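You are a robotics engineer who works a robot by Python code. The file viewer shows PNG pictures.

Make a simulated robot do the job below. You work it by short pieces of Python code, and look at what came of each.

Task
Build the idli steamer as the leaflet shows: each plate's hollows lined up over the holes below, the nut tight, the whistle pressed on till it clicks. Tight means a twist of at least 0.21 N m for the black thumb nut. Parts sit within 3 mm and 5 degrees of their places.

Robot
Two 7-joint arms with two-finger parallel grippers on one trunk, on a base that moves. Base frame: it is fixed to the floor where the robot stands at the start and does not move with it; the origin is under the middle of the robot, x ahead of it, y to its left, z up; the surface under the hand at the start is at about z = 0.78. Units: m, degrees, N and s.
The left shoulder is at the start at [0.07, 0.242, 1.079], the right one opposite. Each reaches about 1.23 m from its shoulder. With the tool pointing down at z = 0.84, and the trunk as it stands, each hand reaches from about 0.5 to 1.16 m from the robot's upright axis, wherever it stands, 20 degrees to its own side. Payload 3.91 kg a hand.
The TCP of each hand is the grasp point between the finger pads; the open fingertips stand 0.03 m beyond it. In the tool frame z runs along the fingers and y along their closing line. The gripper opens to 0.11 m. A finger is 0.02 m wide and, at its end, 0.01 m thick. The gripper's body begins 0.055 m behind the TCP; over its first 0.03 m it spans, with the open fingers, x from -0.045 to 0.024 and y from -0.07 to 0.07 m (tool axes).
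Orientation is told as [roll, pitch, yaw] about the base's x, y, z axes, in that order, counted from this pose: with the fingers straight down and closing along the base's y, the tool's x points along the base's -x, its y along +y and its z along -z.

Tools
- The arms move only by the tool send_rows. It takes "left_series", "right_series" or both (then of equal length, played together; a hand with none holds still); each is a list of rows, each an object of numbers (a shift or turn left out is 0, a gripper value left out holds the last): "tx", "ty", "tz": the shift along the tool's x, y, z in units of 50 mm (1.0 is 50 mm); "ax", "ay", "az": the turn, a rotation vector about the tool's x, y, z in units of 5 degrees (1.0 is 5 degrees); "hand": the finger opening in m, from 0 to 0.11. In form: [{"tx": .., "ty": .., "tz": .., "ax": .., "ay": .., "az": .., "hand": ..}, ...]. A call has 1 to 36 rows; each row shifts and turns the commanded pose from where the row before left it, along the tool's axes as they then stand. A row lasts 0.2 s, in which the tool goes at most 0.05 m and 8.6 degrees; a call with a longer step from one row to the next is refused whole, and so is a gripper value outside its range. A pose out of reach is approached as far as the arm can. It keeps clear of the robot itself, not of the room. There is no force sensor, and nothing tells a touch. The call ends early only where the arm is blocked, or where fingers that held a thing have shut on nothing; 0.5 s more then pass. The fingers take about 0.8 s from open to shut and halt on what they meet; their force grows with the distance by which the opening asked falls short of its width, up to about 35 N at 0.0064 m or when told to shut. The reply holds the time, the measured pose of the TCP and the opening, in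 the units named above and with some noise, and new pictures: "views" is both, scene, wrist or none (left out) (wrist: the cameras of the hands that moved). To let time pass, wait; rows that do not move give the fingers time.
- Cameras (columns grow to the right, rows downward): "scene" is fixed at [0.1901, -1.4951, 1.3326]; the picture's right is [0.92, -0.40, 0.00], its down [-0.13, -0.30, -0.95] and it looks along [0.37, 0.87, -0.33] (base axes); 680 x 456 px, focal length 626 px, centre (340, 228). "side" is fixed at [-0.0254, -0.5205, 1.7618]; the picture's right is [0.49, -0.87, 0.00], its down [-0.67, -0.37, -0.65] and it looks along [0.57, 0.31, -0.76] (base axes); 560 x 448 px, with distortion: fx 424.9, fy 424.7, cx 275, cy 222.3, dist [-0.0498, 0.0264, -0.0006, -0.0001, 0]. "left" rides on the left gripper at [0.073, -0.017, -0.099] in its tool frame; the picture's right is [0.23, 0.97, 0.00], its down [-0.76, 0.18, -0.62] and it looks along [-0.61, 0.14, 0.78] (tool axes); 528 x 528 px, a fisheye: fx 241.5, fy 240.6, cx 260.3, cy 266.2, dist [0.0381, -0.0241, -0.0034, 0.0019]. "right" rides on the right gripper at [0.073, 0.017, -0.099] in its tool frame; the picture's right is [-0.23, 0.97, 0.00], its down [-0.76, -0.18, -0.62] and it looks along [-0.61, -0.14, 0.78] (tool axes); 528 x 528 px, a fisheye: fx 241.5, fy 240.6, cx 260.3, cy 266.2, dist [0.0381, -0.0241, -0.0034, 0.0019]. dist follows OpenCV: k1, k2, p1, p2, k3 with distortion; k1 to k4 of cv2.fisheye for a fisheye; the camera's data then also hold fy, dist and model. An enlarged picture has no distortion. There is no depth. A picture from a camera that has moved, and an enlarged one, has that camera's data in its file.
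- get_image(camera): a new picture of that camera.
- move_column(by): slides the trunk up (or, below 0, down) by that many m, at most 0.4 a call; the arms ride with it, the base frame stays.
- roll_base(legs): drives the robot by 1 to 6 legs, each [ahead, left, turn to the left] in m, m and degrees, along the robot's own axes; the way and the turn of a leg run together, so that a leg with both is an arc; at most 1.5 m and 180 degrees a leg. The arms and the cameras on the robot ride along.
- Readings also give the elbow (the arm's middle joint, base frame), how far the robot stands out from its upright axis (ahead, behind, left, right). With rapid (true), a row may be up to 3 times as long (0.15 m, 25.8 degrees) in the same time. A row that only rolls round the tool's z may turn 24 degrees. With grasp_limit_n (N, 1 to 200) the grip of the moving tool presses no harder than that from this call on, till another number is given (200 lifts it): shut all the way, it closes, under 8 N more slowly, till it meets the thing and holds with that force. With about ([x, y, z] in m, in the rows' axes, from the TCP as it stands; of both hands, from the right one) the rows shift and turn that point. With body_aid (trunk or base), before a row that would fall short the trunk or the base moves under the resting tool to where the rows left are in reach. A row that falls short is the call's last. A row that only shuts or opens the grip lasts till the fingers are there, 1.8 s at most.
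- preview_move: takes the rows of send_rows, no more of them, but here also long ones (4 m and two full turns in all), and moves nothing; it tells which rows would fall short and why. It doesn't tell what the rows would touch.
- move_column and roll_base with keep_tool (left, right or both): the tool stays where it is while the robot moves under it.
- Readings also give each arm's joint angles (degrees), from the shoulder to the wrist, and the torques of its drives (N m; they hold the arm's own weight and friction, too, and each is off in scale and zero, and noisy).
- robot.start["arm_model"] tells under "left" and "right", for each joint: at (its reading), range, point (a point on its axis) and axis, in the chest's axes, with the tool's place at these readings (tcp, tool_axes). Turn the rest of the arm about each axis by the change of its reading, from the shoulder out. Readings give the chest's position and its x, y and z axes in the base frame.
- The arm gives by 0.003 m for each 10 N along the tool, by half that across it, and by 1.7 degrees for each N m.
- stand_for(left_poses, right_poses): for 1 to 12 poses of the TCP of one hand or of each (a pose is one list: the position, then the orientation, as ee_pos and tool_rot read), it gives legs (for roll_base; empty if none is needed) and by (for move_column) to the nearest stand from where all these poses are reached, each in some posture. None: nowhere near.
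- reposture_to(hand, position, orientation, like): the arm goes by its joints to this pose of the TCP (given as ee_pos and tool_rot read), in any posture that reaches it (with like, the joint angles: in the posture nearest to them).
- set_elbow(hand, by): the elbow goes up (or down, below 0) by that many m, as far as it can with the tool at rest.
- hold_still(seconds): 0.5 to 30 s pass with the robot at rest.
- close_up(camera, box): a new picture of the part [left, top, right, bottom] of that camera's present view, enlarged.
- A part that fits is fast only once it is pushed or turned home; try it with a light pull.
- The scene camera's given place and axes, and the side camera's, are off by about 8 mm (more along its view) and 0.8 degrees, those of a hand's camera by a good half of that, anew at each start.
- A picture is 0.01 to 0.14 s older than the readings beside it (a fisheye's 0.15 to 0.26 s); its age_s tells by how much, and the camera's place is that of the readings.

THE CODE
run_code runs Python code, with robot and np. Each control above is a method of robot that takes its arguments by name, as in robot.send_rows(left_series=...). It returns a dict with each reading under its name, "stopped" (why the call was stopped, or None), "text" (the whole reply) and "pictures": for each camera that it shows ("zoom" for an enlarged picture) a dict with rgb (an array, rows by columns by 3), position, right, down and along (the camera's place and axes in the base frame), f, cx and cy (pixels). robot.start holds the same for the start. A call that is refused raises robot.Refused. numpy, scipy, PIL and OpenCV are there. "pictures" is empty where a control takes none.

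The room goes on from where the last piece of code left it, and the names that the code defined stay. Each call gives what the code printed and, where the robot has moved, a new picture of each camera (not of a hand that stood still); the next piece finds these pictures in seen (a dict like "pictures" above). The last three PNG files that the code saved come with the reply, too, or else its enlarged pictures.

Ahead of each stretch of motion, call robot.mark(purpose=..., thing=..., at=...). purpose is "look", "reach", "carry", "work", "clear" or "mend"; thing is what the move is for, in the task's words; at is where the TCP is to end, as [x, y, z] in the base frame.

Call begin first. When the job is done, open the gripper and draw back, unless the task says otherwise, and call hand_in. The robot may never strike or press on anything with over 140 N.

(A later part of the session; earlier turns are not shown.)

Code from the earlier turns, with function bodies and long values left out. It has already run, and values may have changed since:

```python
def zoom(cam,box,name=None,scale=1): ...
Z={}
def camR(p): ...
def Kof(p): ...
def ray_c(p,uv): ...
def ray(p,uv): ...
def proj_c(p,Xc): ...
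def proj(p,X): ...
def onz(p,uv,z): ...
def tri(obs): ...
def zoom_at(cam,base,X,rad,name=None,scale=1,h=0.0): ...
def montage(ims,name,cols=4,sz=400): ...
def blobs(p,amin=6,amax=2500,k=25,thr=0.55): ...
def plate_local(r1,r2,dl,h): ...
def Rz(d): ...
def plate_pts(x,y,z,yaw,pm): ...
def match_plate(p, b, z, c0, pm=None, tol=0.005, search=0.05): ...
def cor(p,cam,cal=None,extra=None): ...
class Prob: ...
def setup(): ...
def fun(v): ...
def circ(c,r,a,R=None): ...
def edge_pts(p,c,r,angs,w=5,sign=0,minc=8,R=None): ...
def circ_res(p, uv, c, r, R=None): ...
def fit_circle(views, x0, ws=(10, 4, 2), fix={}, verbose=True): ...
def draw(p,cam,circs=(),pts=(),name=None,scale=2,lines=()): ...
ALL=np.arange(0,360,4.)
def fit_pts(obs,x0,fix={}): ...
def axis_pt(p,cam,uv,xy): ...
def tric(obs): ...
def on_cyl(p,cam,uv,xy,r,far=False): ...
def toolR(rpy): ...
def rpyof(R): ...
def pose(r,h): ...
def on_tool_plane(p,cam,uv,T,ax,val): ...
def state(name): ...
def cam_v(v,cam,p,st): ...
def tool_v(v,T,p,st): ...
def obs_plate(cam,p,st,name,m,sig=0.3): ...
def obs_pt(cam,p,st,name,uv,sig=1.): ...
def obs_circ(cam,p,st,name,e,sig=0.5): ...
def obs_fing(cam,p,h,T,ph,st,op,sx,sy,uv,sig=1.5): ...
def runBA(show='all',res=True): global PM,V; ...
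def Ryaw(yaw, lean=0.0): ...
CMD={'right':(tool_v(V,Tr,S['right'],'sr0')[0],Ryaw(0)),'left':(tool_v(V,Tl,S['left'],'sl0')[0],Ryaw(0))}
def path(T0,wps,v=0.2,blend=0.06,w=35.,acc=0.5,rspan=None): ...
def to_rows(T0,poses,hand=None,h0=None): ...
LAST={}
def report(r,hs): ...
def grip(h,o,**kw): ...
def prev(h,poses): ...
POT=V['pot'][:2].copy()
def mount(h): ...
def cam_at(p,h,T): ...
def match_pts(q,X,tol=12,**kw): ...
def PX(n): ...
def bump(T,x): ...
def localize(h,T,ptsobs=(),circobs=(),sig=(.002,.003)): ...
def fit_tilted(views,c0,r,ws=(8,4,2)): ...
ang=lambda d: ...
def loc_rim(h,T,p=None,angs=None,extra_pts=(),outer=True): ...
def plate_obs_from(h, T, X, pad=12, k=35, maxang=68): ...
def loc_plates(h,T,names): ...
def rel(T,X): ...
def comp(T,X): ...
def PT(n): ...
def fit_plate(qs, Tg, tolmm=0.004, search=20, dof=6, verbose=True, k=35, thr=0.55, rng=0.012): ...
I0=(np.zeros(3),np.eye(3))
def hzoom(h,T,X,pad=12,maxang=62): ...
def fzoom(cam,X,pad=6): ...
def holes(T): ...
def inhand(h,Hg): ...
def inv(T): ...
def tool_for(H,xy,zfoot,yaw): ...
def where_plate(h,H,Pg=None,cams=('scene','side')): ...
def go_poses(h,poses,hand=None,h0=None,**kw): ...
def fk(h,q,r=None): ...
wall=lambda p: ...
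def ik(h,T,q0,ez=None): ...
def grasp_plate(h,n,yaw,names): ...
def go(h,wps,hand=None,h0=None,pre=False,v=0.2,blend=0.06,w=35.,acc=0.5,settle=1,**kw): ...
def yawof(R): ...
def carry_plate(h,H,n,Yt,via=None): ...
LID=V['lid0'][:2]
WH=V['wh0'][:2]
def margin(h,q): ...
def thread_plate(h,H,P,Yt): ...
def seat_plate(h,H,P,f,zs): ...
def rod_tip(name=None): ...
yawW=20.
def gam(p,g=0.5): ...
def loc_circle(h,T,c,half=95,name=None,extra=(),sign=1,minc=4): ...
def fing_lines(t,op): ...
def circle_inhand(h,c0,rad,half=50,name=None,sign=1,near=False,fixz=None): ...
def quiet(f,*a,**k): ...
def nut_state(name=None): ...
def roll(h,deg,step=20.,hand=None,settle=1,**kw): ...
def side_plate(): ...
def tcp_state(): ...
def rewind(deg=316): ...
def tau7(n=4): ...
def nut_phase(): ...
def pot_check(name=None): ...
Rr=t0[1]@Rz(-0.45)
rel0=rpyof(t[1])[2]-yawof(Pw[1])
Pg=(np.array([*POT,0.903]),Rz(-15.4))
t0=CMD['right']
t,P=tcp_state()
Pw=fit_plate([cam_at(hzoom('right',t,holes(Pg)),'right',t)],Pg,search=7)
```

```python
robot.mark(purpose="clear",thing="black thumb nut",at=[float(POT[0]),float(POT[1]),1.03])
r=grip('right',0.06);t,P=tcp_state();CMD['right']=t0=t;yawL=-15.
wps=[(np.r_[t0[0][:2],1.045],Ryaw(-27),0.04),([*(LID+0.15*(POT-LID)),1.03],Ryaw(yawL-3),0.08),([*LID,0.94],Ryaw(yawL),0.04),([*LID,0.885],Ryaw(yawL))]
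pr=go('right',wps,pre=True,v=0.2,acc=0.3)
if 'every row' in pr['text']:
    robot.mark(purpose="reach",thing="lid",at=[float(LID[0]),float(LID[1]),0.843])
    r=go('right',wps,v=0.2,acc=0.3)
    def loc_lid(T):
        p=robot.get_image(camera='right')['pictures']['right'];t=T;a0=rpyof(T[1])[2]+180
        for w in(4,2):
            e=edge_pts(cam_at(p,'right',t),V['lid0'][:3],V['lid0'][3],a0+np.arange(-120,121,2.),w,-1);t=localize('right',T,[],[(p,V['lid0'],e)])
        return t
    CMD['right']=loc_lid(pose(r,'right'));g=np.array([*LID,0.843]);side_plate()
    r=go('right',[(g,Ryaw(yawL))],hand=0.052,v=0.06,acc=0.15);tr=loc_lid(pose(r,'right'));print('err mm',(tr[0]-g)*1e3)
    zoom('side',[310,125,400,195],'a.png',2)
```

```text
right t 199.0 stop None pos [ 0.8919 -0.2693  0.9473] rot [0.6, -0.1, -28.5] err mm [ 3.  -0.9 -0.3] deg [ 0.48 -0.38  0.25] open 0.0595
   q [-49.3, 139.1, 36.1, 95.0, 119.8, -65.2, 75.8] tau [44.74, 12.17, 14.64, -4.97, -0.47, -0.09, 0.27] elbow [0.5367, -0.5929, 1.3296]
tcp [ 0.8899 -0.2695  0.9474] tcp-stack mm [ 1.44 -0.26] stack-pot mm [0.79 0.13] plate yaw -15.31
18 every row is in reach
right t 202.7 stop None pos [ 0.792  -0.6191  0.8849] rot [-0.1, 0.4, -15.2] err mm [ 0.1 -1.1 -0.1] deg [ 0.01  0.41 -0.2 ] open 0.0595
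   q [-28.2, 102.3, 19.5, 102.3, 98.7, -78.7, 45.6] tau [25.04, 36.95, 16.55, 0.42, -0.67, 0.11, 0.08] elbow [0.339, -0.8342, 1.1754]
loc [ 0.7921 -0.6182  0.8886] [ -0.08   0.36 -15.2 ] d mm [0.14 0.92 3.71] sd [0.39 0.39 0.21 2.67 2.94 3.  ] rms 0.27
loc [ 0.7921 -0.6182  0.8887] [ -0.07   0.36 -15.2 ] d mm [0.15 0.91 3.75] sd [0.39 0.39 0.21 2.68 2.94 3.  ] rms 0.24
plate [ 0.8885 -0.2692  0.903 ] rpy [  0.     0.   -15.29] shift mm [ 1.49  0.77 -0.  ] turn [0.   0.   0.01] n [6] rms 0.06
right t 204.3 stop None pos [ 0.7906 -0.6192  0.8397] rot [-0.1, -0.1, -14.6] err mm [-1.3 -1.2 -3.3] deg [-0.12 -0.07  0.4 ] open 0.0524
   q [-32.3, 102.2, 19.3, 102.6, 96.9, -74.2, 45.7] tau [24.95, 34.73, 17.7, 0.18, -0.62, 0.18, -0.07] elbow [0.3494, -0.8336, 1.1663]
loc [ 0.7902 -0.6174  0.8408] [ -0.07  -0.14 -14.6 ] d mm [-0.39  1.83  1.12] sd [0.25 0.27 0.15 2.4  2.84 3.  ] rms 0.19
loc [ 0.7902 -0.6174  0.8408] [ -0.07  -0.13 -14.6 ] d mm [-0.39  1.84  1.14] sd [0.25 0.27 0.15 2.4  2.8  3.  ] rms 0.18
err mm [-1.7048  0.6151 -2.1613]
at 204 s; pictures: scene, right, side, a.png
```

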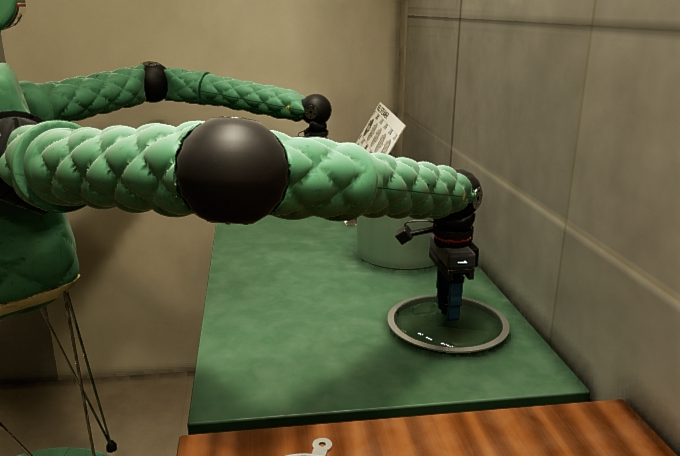

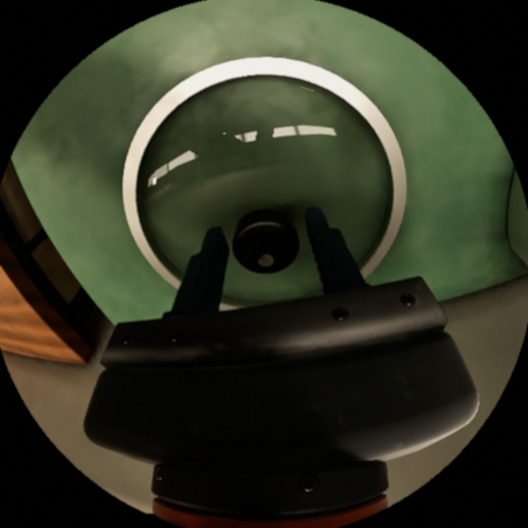

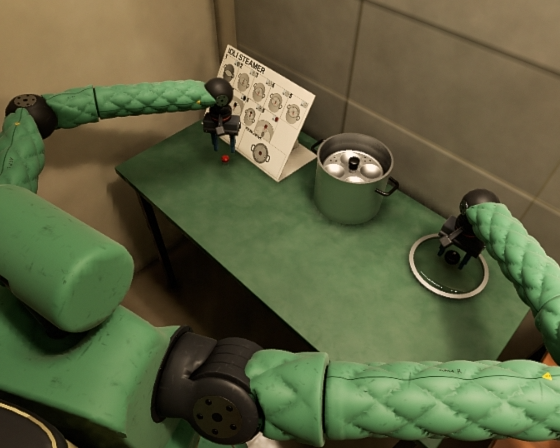

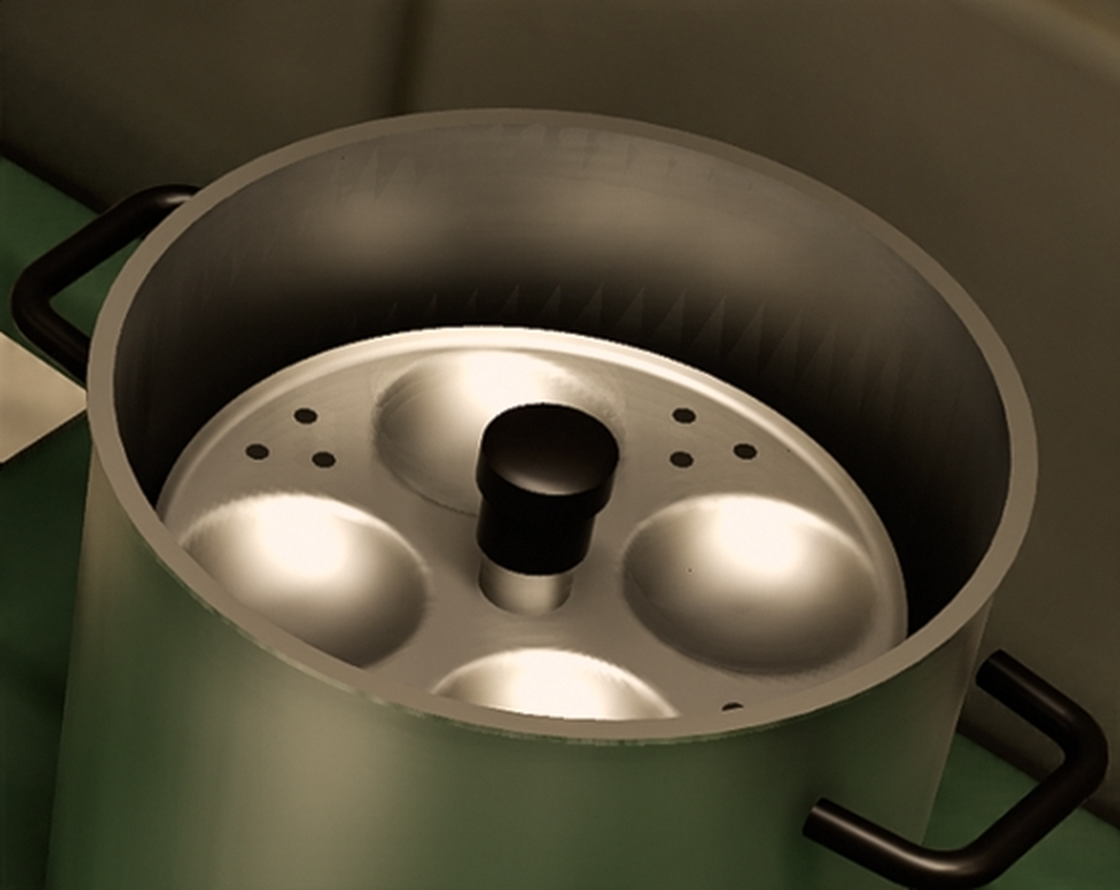

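```python
r=grip('right',0.0)
def lid_inhand(c0):
    p=robot.get_image(camera='right')['pictures']['right'];q=cam_at(p,'right',I0)
    return fit_tilted([(None,q,np.arange(-120,121,2.),1)],c0,LIN,(3,2))
q=cam_at(robot.get_image(camera='right')['pictures']['right'],'right',I0);c0=tr[1].T@(V['lid0'][:3]-tr[0])
cL,RL=fit_tilted([(None,q,np.arange(-120,121,2.),-1)],c0,V['lid0'][3],(4,2))
x,_=fit_circle([(None,q,np.arange(-120,121,2.),1)],[*cL,0.098],(4,2),fix={0:cL[0],1:cL[1],2:cL[2]});LIN=x[3]
if r['right_opening']>0.034:
    CMD['right']=tr;Rt=Ryaw(yawL+8)
    lid_tcp=lambda z:np.array([*POT,z])-Rt@cL
    robot.mark(purpose="carry",thing="lid",at=[float(x) for x in lid_tcp(0.9626)])
    wps=[(tr[0]+[0,0,0.07],tr[1],0.04),([*(LID+0.15*(POT-LID)),1.065],Ryaw(yawL+3),0.07),(lid_tcp(1.012),Rt,0.025),(lid_tcp(0.980),Rt)]
    pr=go('right',wps,pre=True,v=0.17,acc=0.25);assert 'every row' in pr['text']
    r=go('right',wps,v=0.17,acc=0.25)
    cL2,RL2=lid_inhand(cL)
    def where_lid(zg,name=None):
        zs=zoom('scene',[345,145,465,225]);zi=zoom('side',[305,120,405,200])
        c,Rd=fit_tilted([('scene',zs,np.arange(150,345,3.),1),('side',zi,ALL,1)],zg,LIN,(6,3,2));print('offset mm',(c[:2]-POT)*1e3)
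        if name: draw(zs,'scene',[[*c,LIN,Rd],[*c,.1089,Rd]],name='a.png',scale=1.5);draw(zi,'side',[[*c,LIN,Rd],[*c,.1089,Rd]],name='b.png',scale=2)
        return c,Rd
    T=pose(r,'right');c,Rd=where_lid(T[0]+T[1]@cL2+[-0.001,0.001,0],'a')
```

```text
right t 206.0 stop None pos [ 0.791  -0.619   0.8403] rot [-0.1, 0.2, -14.6] err mm [-0.9 -1.  -2.7] deg [-0.05  0.22  0.4 ] open 0.0393
   q [-32.5, 102.4, 19.3, 102.4, 97.2, -74.2, 45.5] tau [26.06, 35.98, 19.06, -0.44, -0.44, 0.01, 0.02] elbow [0.349, -0.8336, 1.1677]
centre [-0.0015  0.0001  0.0487] tilt [-0.02  0.23] [121] 0.03
[-0.0015  0.0001  0.0487  0.0977] [(121, 0.02)]
21 every row is in reach
right t 210.9 stop None pos [ 0.8873 -0.271   1.0253] rot [-0.3, 0.1, -7.3] err mm [ 1.1 -1.7 -3.4] deg [-0.29  0.14 -0.3 ] open 0.0393
   q [-45.1, 138.6, 38.8, 93.7, 121.8, -72.7, 53.8] tau [46.5, 14.91, 15.38, -7.67, -0.6, 0.09, 0.1] elbow [0.52, -0.5993, 1.3527]
centre [-0.0017  0.0002  0.0486] tilt [0.17 0.19] [121] 0.01
centre [ 0.8882 -0.2709  0.9793] tilt [-0.2   0.02] [55, 78] 0.23
offset mm [ 0.5349 -1.5723]
at 211 s; pictures: scene, right, side, a.png, b.png
```

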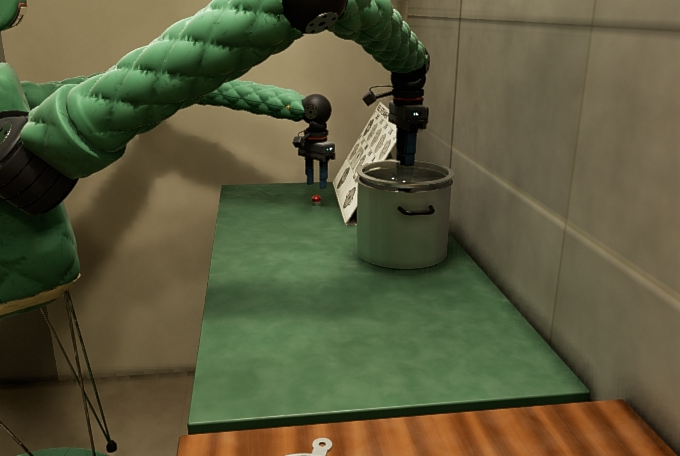

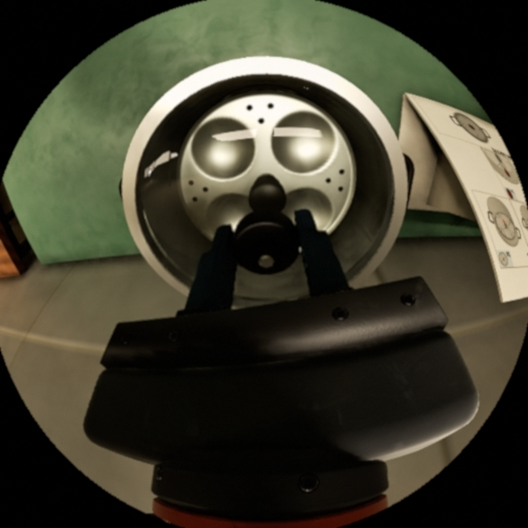

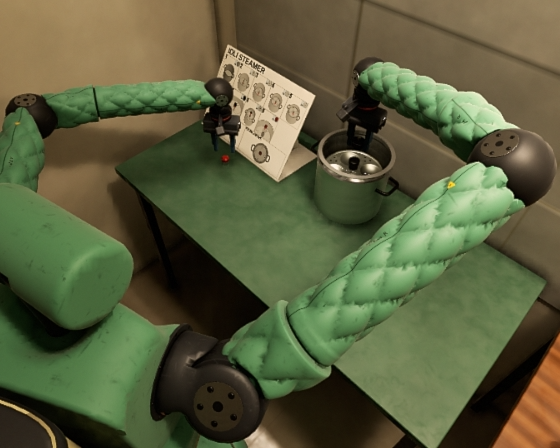

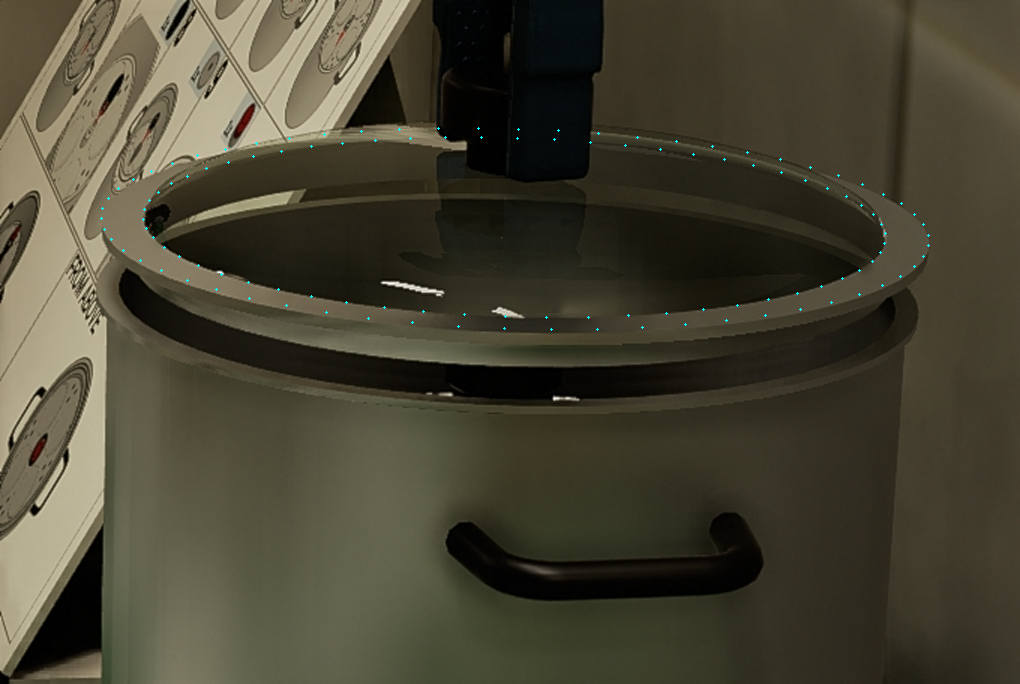

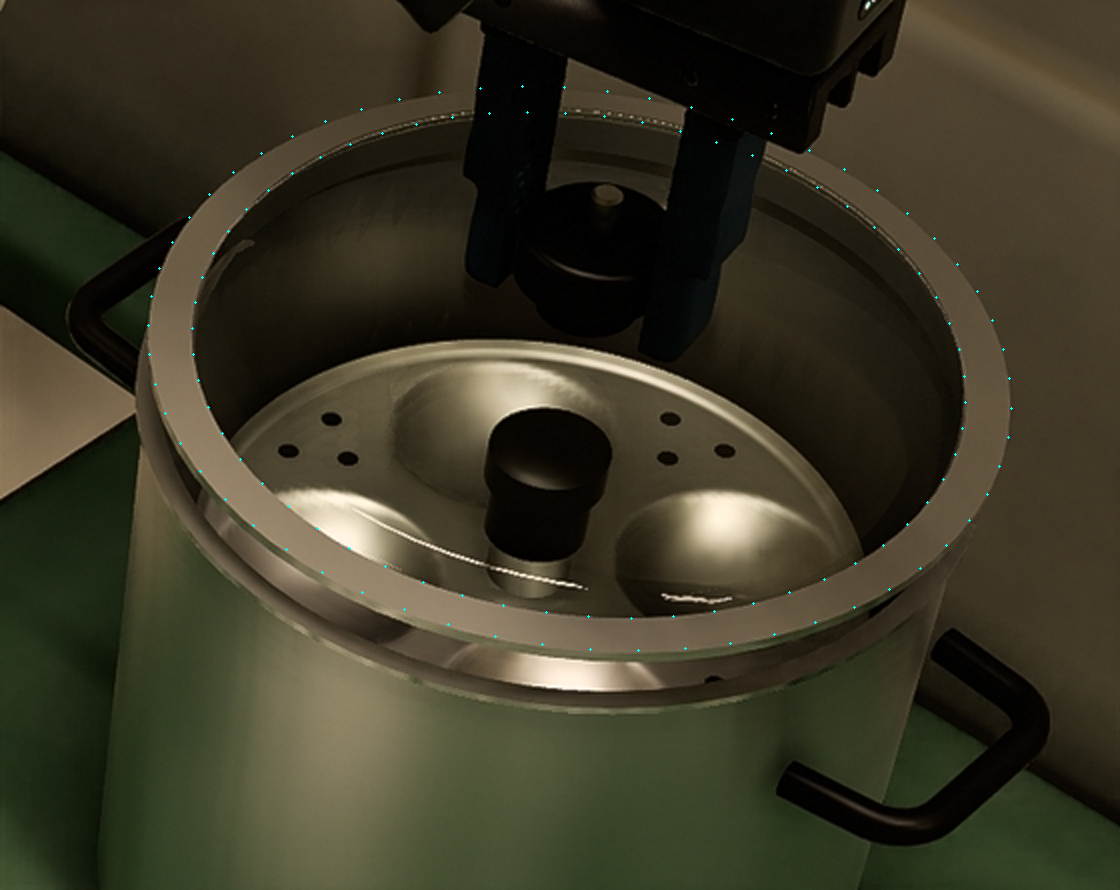

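```python
t0=CMD['right'];d=np.r_[POT-c[:2],0]
r=go('right',[(t0[0]+d+[0,0,-0.005],t0[1],0.003),(t0[0]+d+[0,0,0.9626-c[2]-0.002],t0[1])],v=0.025,acc=0.08)
c,Rd=where_lid(np.array([*POT,0.9626]),'a')
```

```text
right t 212.4 stop None pos [ 0.8894 -0.2708  1.0113] rot [-0.2, 0.0, -7.3] err mm [ 3.7 -3.1  1.3] deg [-0.2   0.02 -0.3 ] open 0.0393
   q [-46.2, 138.7, 38.5, 93.8, 121.3, -71.3, 54.0] tau [39.14, 14.09, 13.84, -6.22, -0.25, 0.07, 0.21] elbow [0.5225, -0.599, 1.3498]
centre [ 0.8892 -0.2695  0.9637] tilt [0.04 0.05] [62, 77] 0.06
offset mm [ 1.5135 -0.0992]
at 212 s; pictures: scene, right, side, a.png, b.png
```

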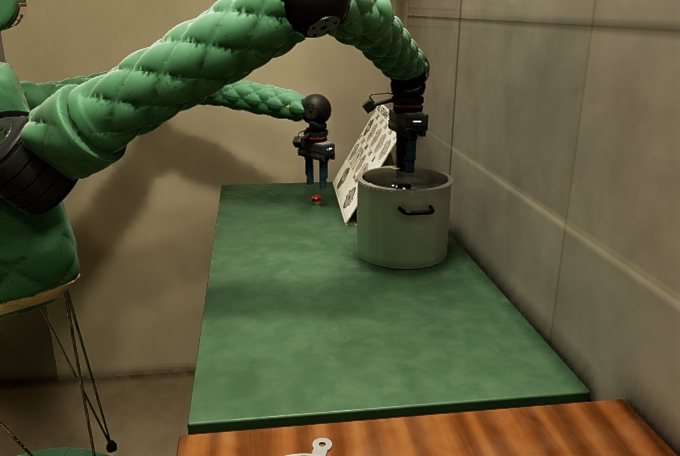

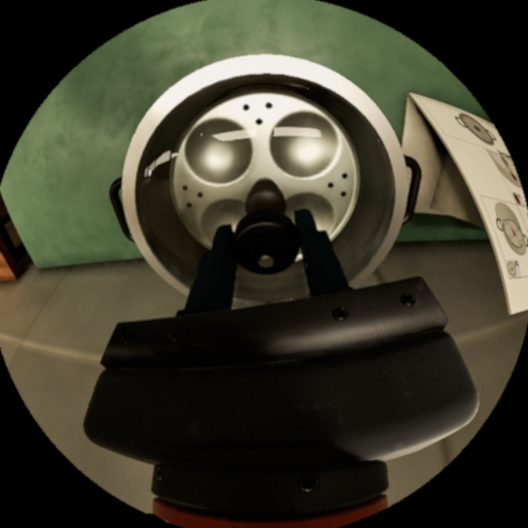

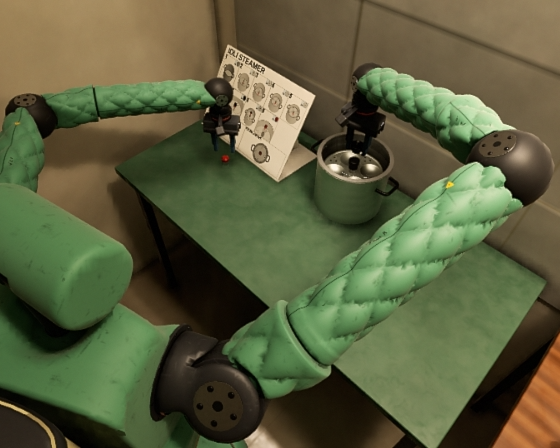

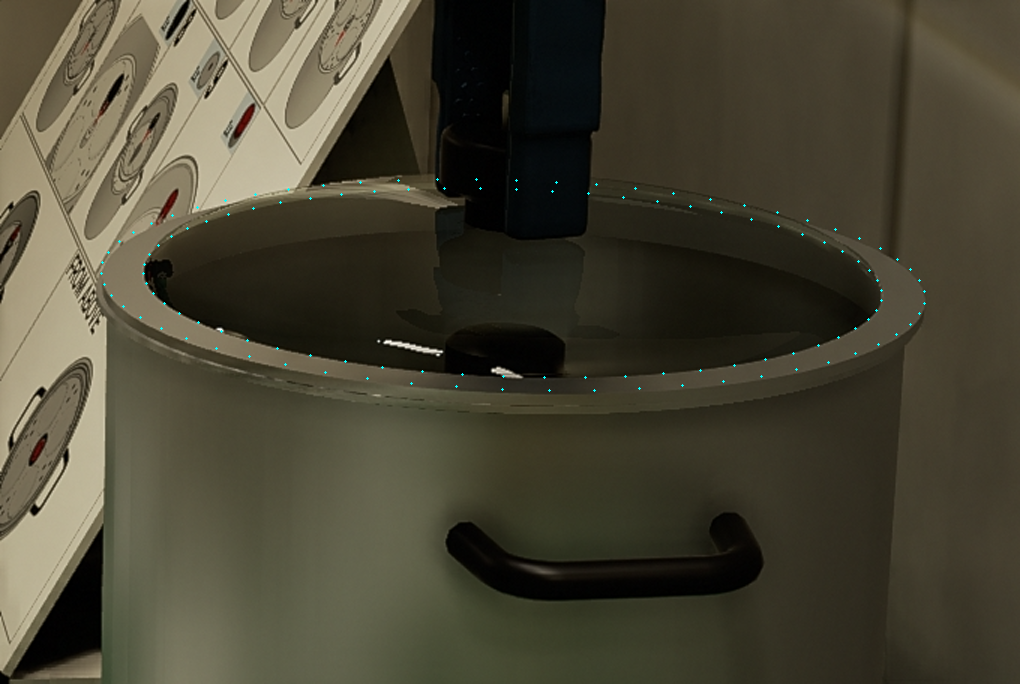

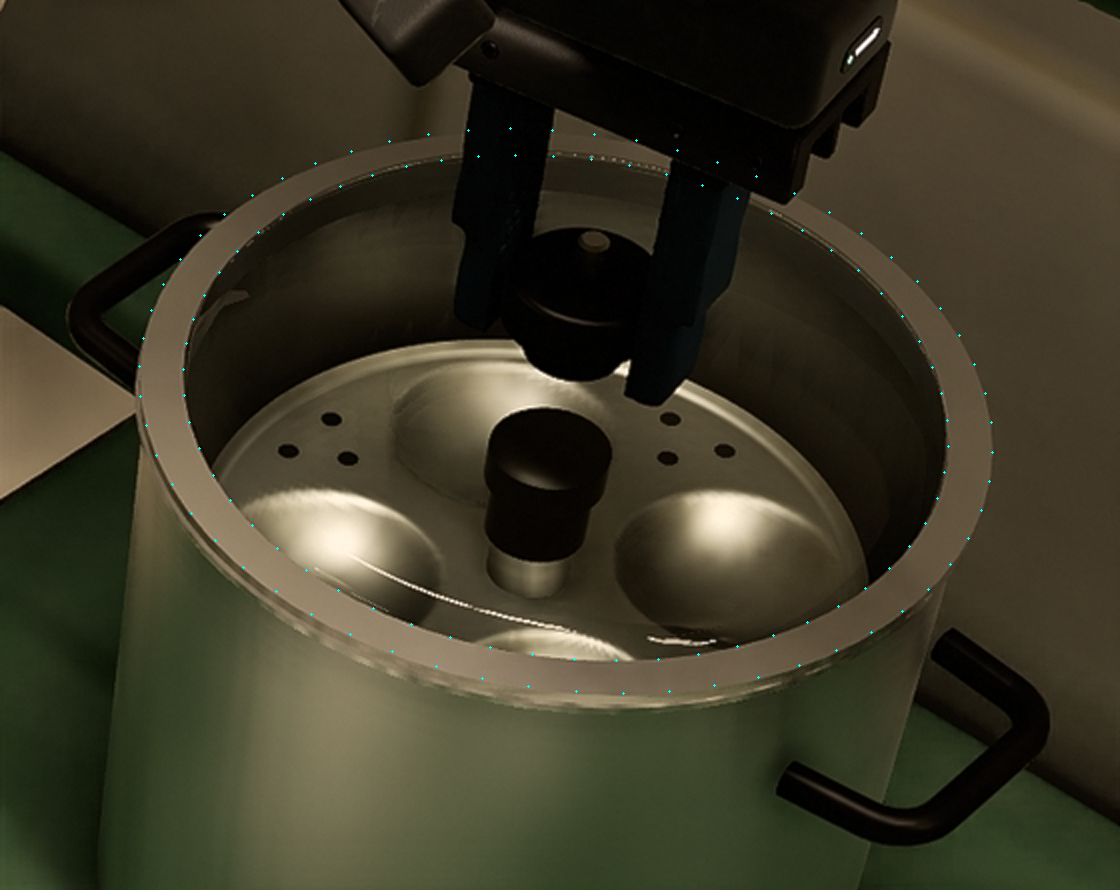

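```python
t0=CMD['right']
r=go_poses('right',[(t0[0]+np.array([-0.0012,0,0.0025])*s,t0[1]) for s in(0.5,1,1)])
c,Rd=where_lid(np.array([*POT,0.9636]))
if np.linalg.norm(c[:2]-POT)<0.0017:
    park=np.array([0.70,-0.56,1.06])
    robot.mark(purpose="clear",thing="lid",at=[float(x) for x in park])
    r=grip('right',0.07);CMD['right']=t0=pose(r,'right')
    wps=[(np.r_[t0[0][:2],1.10],t0[1],0.03),(park,Ryaw(0))]
    pr=go('right',wps,pre=True,v=0.2,acc=0.3);assert 'every row' in pr['text']
    r=go('right',wps,v=0.2,acc=0.3,settle=0)
    c,Rd=where_lid(np.array([*POT,0.9636]))
    PIPE=np.array([*c[:2],c[2]+0.052])
    zp1=zoom('scene',[387,142,427,172],'a.png',1.5);zp2=zoom('side',[346,133,370,153],'b.png',1.5)
    print(proj(cor(zp1,'scene'),PIPE)*1.5,proj(cor(zp2,'side'),PIPE)*1.5)
```

```text
right t 213.1 stop None pos [ 0.8867 -0.2701  1.0111] rot [-0.1, 0.0, -7.3] err mm [ 2.2 -2.4 -1.4] deg [-0.1   0.01 -0.3 ] open 0.0393
   q [-46.0, 138.6, 38.4, 94.1, 121.3, -71.3, 54.1] tau [42.12, 13.41, 14.15, -5.65, -0.32, -0.38, 0.05] elbow [0.5204, -0.6006, 1.3519]
centre [ 0.8882 -0.2695  0.9636] tilt [0.01 0.04] [63, 78] 0.22
offset mm [ 0.4956 -0.1669]
right t 213.7 stop None pos [ 0.8869 -0.2701  1.0105] rot [-0.1, 0.1, -7.2] err mm [ 2.4 -2.4 -2. ] deg [-0.09  0.11 -0.2 ] open 0.0699
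   q [-46.1, 138.6, 38.4, 94.2, 121.3, -71.2, 54.1] tau [42.22, 12.37, 14.31, -6.76, -0.42, 0.12, 0.11] elbow [0.5204, -0.6006, 1.3519]
15 every row is in reach
right t 217.0 stop None pos [ 0.7007 -0.5603  1.0598] rot [-0.1, -0.1, -0.2] err mm [ 0.7 -0.3 -0.2] deg [-0.1 -0.1 -0.2] open 0.0699
   q [-9.7, 96.6, 25.3, 114.3, 102.1, -101.1, 41.6] tau [19.98, 38.97, 16.2, -1.25, -0.54, -0.03, -0.01] elbow [0.3019, -0.8566, 1.1515]
centre [ 0.8878 -0.2696  0.9636] tilt [-0.03  0.08] [60, 77] 0.17
offset mm [ 0.0785 -0.252 ]
[[474.3789 294.4846]] [[422.8393 293.6892]]
at 217 s; pictures: scene, right, side, a.png, b.png
```

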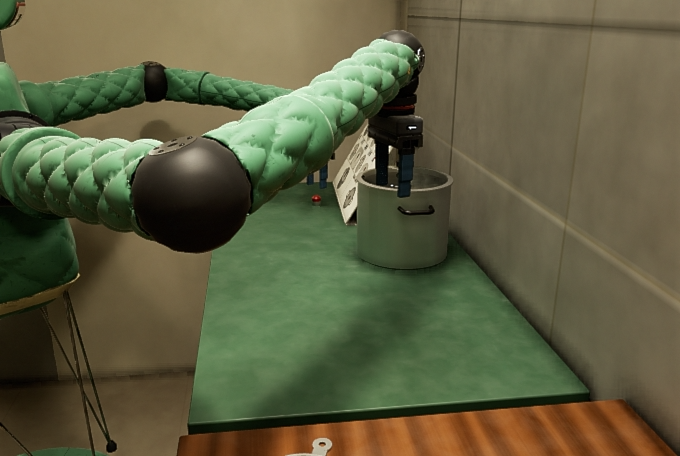

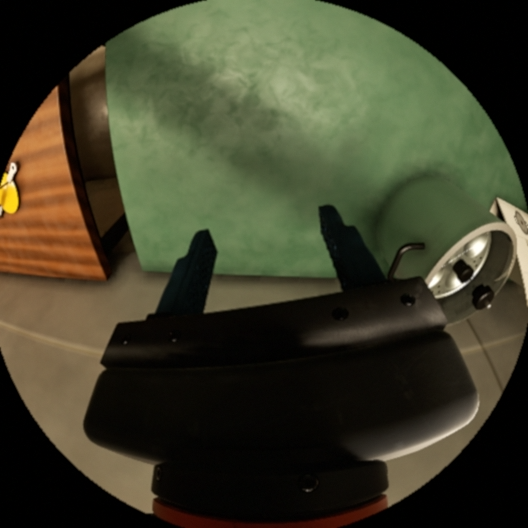

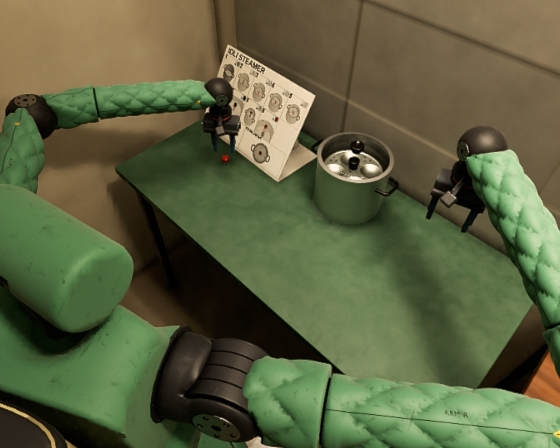

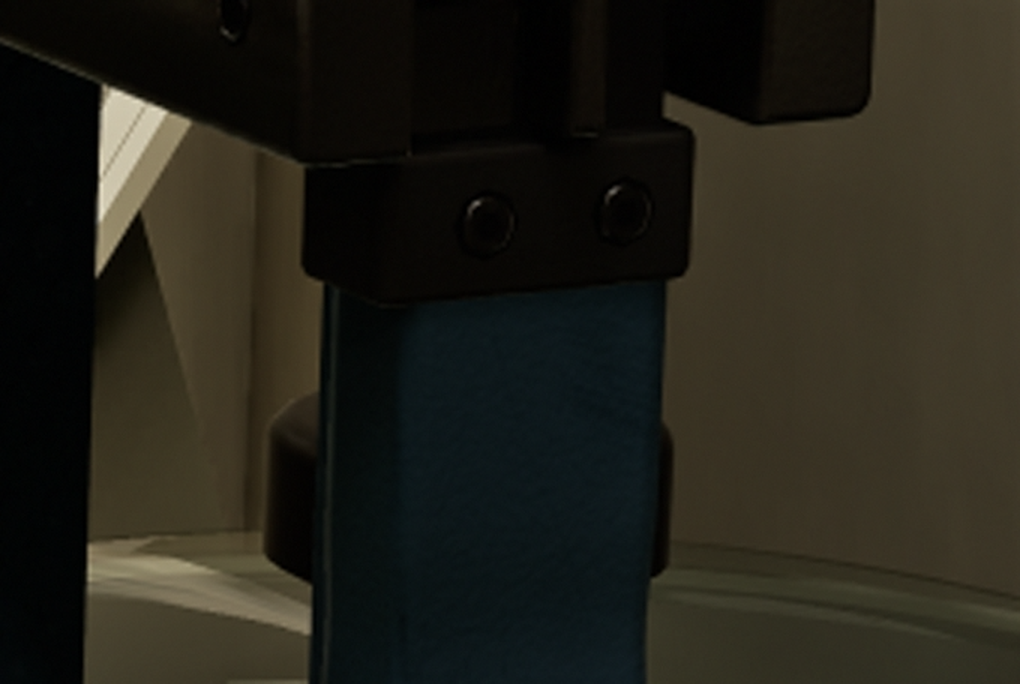

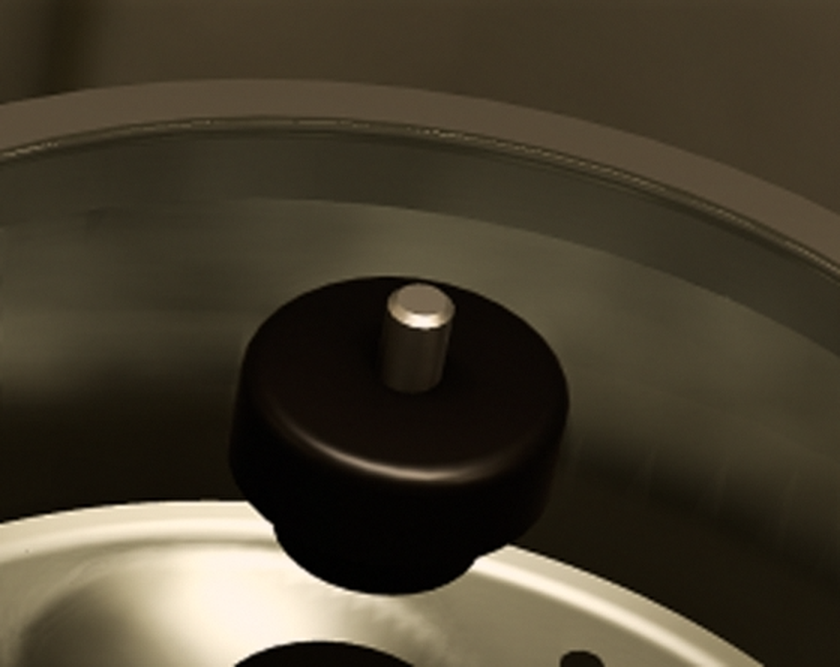

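```python
whc=np.array([*WH,0.8017,0.013])
def red(p):
    q=dict(p);im=p['rgb'].astype(float);m=np.clip((im[...,0]-im[...,1])*1.5,0,255);q['rgb']=np.dstack([m]*3).astype(np.uint8);return q
def loc_wh(T,name=None):
    z0=hzoom('left',T,circ(whc[:3],whc[3],ALL),pad=16);z=red(z0);t=T
    for w in(30,10,3):
        e=edge_pts(cam_at(z,'left',t),whc[:3],whc[3],ALL,w,-1,minc=6);t=(localize if w==3 else lambda *a,**k:quiet(localize,*a,**k))('left',T,[],[(z,whc,e)],sig=(.002,.0015))
    if name: draw(cam_at(z0,'left',t),None,[whc],name=name,scale=1.5)
    return t
robot.mark(purpose="reach",thing="whistle",at=[float(WH[0]),float(WH[1]),0.8155])
tl=loc_wh(pose(LAST['r'],'left'));CMD['left']=tl;g=np.array([*WH,0.8155])
r=go('left',[(g+[0,0,0.025],Ryaw(yawW),0.01),(g,Ryaw(yawW))],hand=0.036,v=0.06,acc=0.15)
tl=loc_wh(pose(r,'left'),'a.png');print('err mm',(tl[0]-g)*1e3,'in tool',tl[1].T@(whc[:3]-tl[0])*1e3)
if np.abs(tl[0]-g).max()<0.0025:
    r=grip('left',0.0);zw=zoom('left',[222,205,298,290]);w0=tl[1].T@(whc[:3]-tl[0]);w0[1]=0
    draw(cam_at(gam(zw,.7),'left',I0),None,[[*w0,.013],[*(w0+[0,0,.0222]),.012]],name='b.png',scale=1.5)
```

```text
loc [0.8409 0.1582 0.8673] [-0.19 -0.19 20.  ] d mm [-2.82 -0.74  0.59] sd [0.09 0.09 0.13 1.41 1.42 1.5 ] rms 0.3
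left t 218.8 stop None pos [0.8419 0.16   0.8145] rot [0.4, 0.5, 19.9] err mm [ 1.1 -0.3 -1. ] deg [ 0.21  0.61 -0.1 ] open 0.0359
   q [93.2, 27.4, -102.2, 82.9, -86.0, 79.8, -119.2] tau [37.45, -9.31, 21.63, 1.08, 0.05, 0.19, 0.15] elbow [0.4373, 0.4563, 1.0965]
   wall 0.233
loc [0.8413 0.1609 0.8156] [ 0.42  0.51 19.9 ] d mm [-0.57  0.87  1.07] sd [0.05 0.04 0.1  1.33 1.37 1.5 ] rms 0.28
err mm [0.5346 0.5662 0.0657] in tool [ 0.5716 -0.4523 13.8684]
left t 219.6 stop None pos [0.8408 0.1613 0.8151] rot [0.1, 0.1, 20.0] err mm [ 0.   1.  -0.4] deg [ 0.06  0.13 -0.  ] open 0.0238
   q [93.2, 27.7, -102.2, 83.2, -86.2, 79.4, -119.1] tau [36.5, -9.81, 22.22, 0.39, 0.17, 0.12, 0.63] elbow [0.4365, 0.4571, 1.0996]
at 220 s; pictures: scene, left, side, a.png, b.png
```

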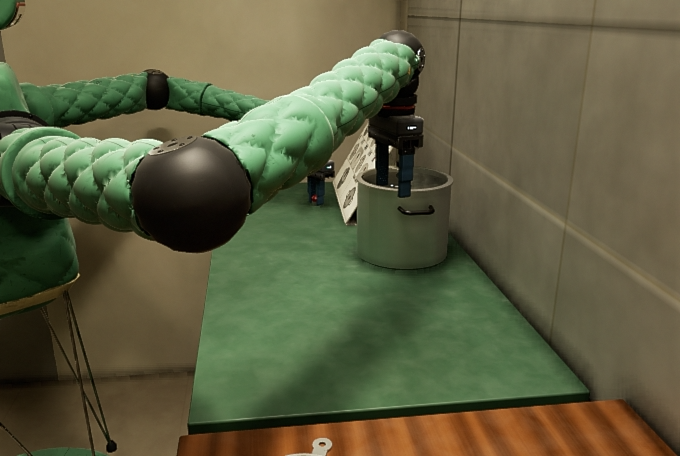

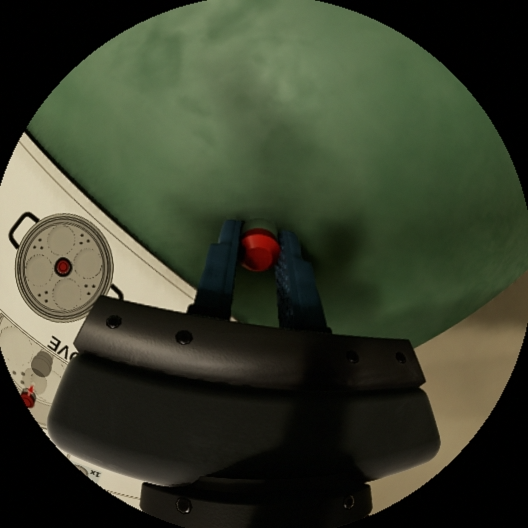

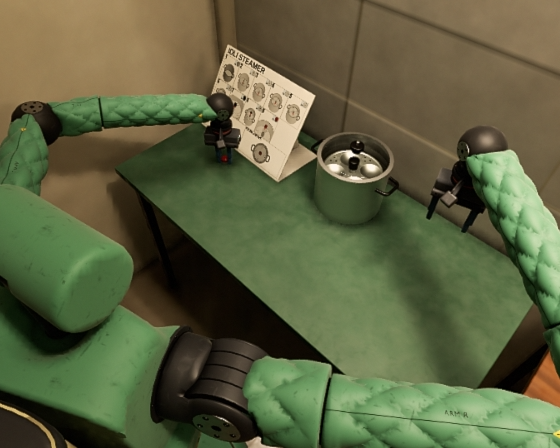

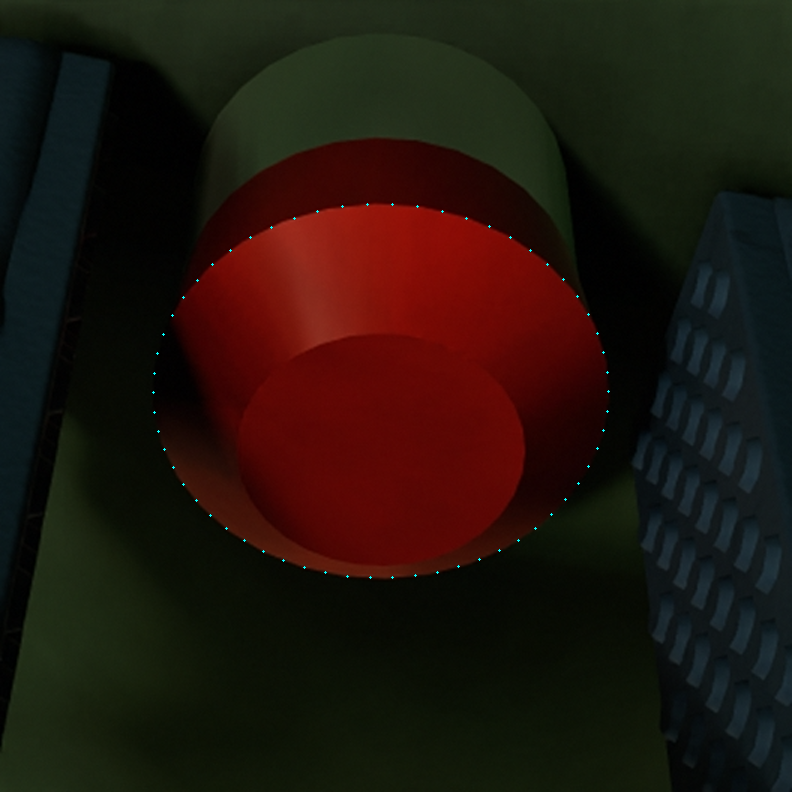

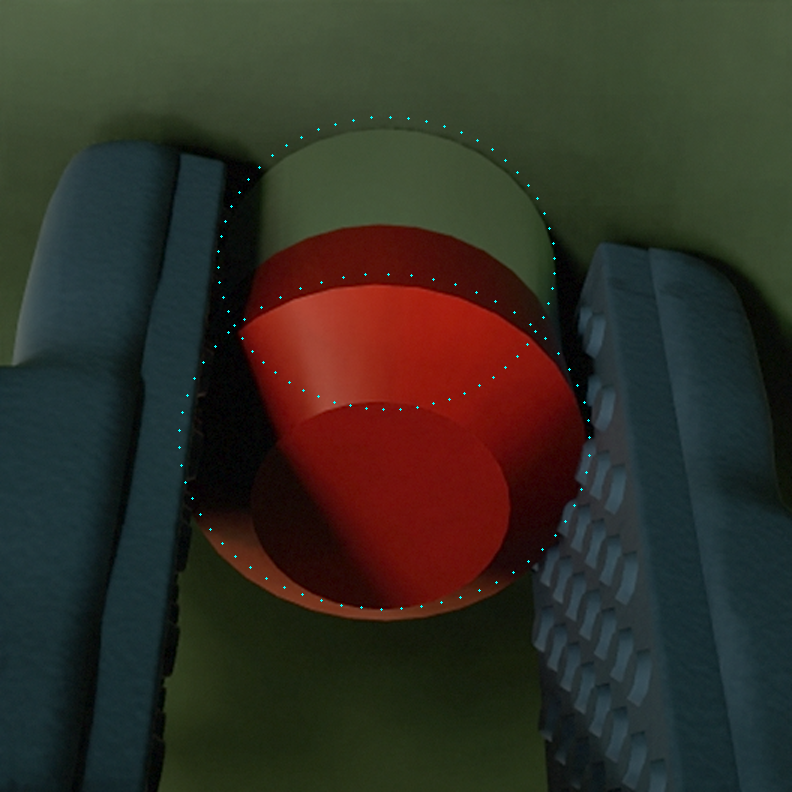

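```python
def wh_inhand(w0,name=None):
    z=zoom('left',[222,205,298,290]);q=cam_at(gam(z,.7),'left',I0);qr=cam_at(red(gam(z,.6)),'left',I0)
    x,_=quiet(fit_circle,[(None,qr,np.r_[np.arange(-35,45,3.),np.arange(140,220,3.)],-1)],[*w0,.013],(14,6,3),fix={3:.013})
    y,_=quiet(fit_circle,[(None,qr,np.arange(-40,45,3.),-1)],[*(x[:3]+[0,0,.009]),.012],(10,5,3),fix={2:x[2]+.009,3:.012})
    print('whistle brim in tool mm',(x[:3]*1e3).round(2),'waist',(y[:3]*1e3).round(2))
    if name: draw(q,None,[x,y,[*(x[:3]+[0,0,.022]),.012]],name=name,scale=1.5)
    return x[:3]
W0=wh_inhand(w0)
PIPE=np.array([0.8875,-0.2696,1.0154]);KNOB=PIPE[2]-0.011
CMD['left']=(np.array([WH[0],WH[1]+0.0005,0.8017+W0[2]]),Ryaw(yawW));WZ=W0[2]+0.022;yawP=25.
robot.mark(purpose="carry",thing="whistle",at=[float(PIPE[0]),float(PIPE[1]),float(PIPE[2]+WZ)])
wps=[([*WH,0.9],Ryaw(yawW),0.04),([0.835,0.0,1.10],Ryaw(yawP),0.09),([*PIPE[:2],1.10],Ryaw(yawP),0.025),([*PIPE[:2],PIPE[2]+0.013+WZ],Ryaw(yawP))]
pr=go('left',wps,pre=True,v=0.18,acc=0.25);assert 'every row' in pr['text']
r=go('left',wps,v=0.18,acc=0.25)
W1=wh_inhand(W0)
LIDC=np.array([0.8877,-0.2696,0.9636])
def loc_left_lid(T):
    p=robot.get_image(camera='left')['pictures']['left'];t=T;a0=rpyof(T[1])[2]+180
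    for w in(4,2):
        e=edge_pts(cam_at(p,'left',t),LIDC,LIN,a0+np.arange(-120,121,2.),w,1);t=localize('left',T,[],[(p,[*LIDC,LIN],e)],sig=(.002,.002))
    return t
tl=loc_left_lid(pose(r,'left'));foot=tl[0]+tl[1]@(W1+[0,0,.022]);print('foot-pipe',(foot-PIPE)*1e3)
cs=[[*foot,.012],[*(tl[0]+tl[1]@W1),.013],[*PIPE,.003],[*PIPE[:2],KNOB,.004],[*PIPE[:2],KNOB-0.003,.0198]]
zs_=zoom('side',[346,126,372,152]);draw(gam(zs_,.7),'side',cs,name='a.png',scale=2)
zl_=zoom('left',[222,175,298,275]);draw(cam_at(gam(zl_,.6),'left',tl),None,cs,name='b.png',scale=2);
```

```text
whistle brim in tool mm [ 0.94 -0.31 12.17] waist [ 0.65 -0.25 21.17]
23 every row is in reach
left t 225.0 stop None pos [ 0.8892 -0.2716  1.0608] rot [0.6, -0.1, 24.9] err mm [ 1.7 -2.  -1.8] deg [ 0.59  0.16 -0.1 ] open 0.0238
   q [105.6, -13.0, -93.7, 51.1, -74.0, 93.9, -105.0] tau [36.45, -1.09, 17.18, -2.3, 0.44, 0.05, 0.45] elbow [0.5326, 0.0918, 1.2153]
   wall 0.56
whistle brim in tool mm [-2.18  0.37 17.33] waist [-2.15  0.51 26.33]
loc [ 0.8885 -0.2715  1.0618] [ 0.58 -0.1  24.9 ] d mm [-0.68  0.12  1.03] sd [0.26 0.26 0.22 1.9  1.95 2.  ] rms 0.19
loc [ 0.8885 -0.2715  1.0618] [ 0.59 -0.1  24.9 ] d mm [-0.68  0.13  1.04] sd [0.26 0.26 0.22 1.9  1.95 2.  ] rms 0.2
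foot-pipe [ 2.7354 -0.2231  7.1202]
at 225 s; pictures: scene, left, side, a.png, b.png
```

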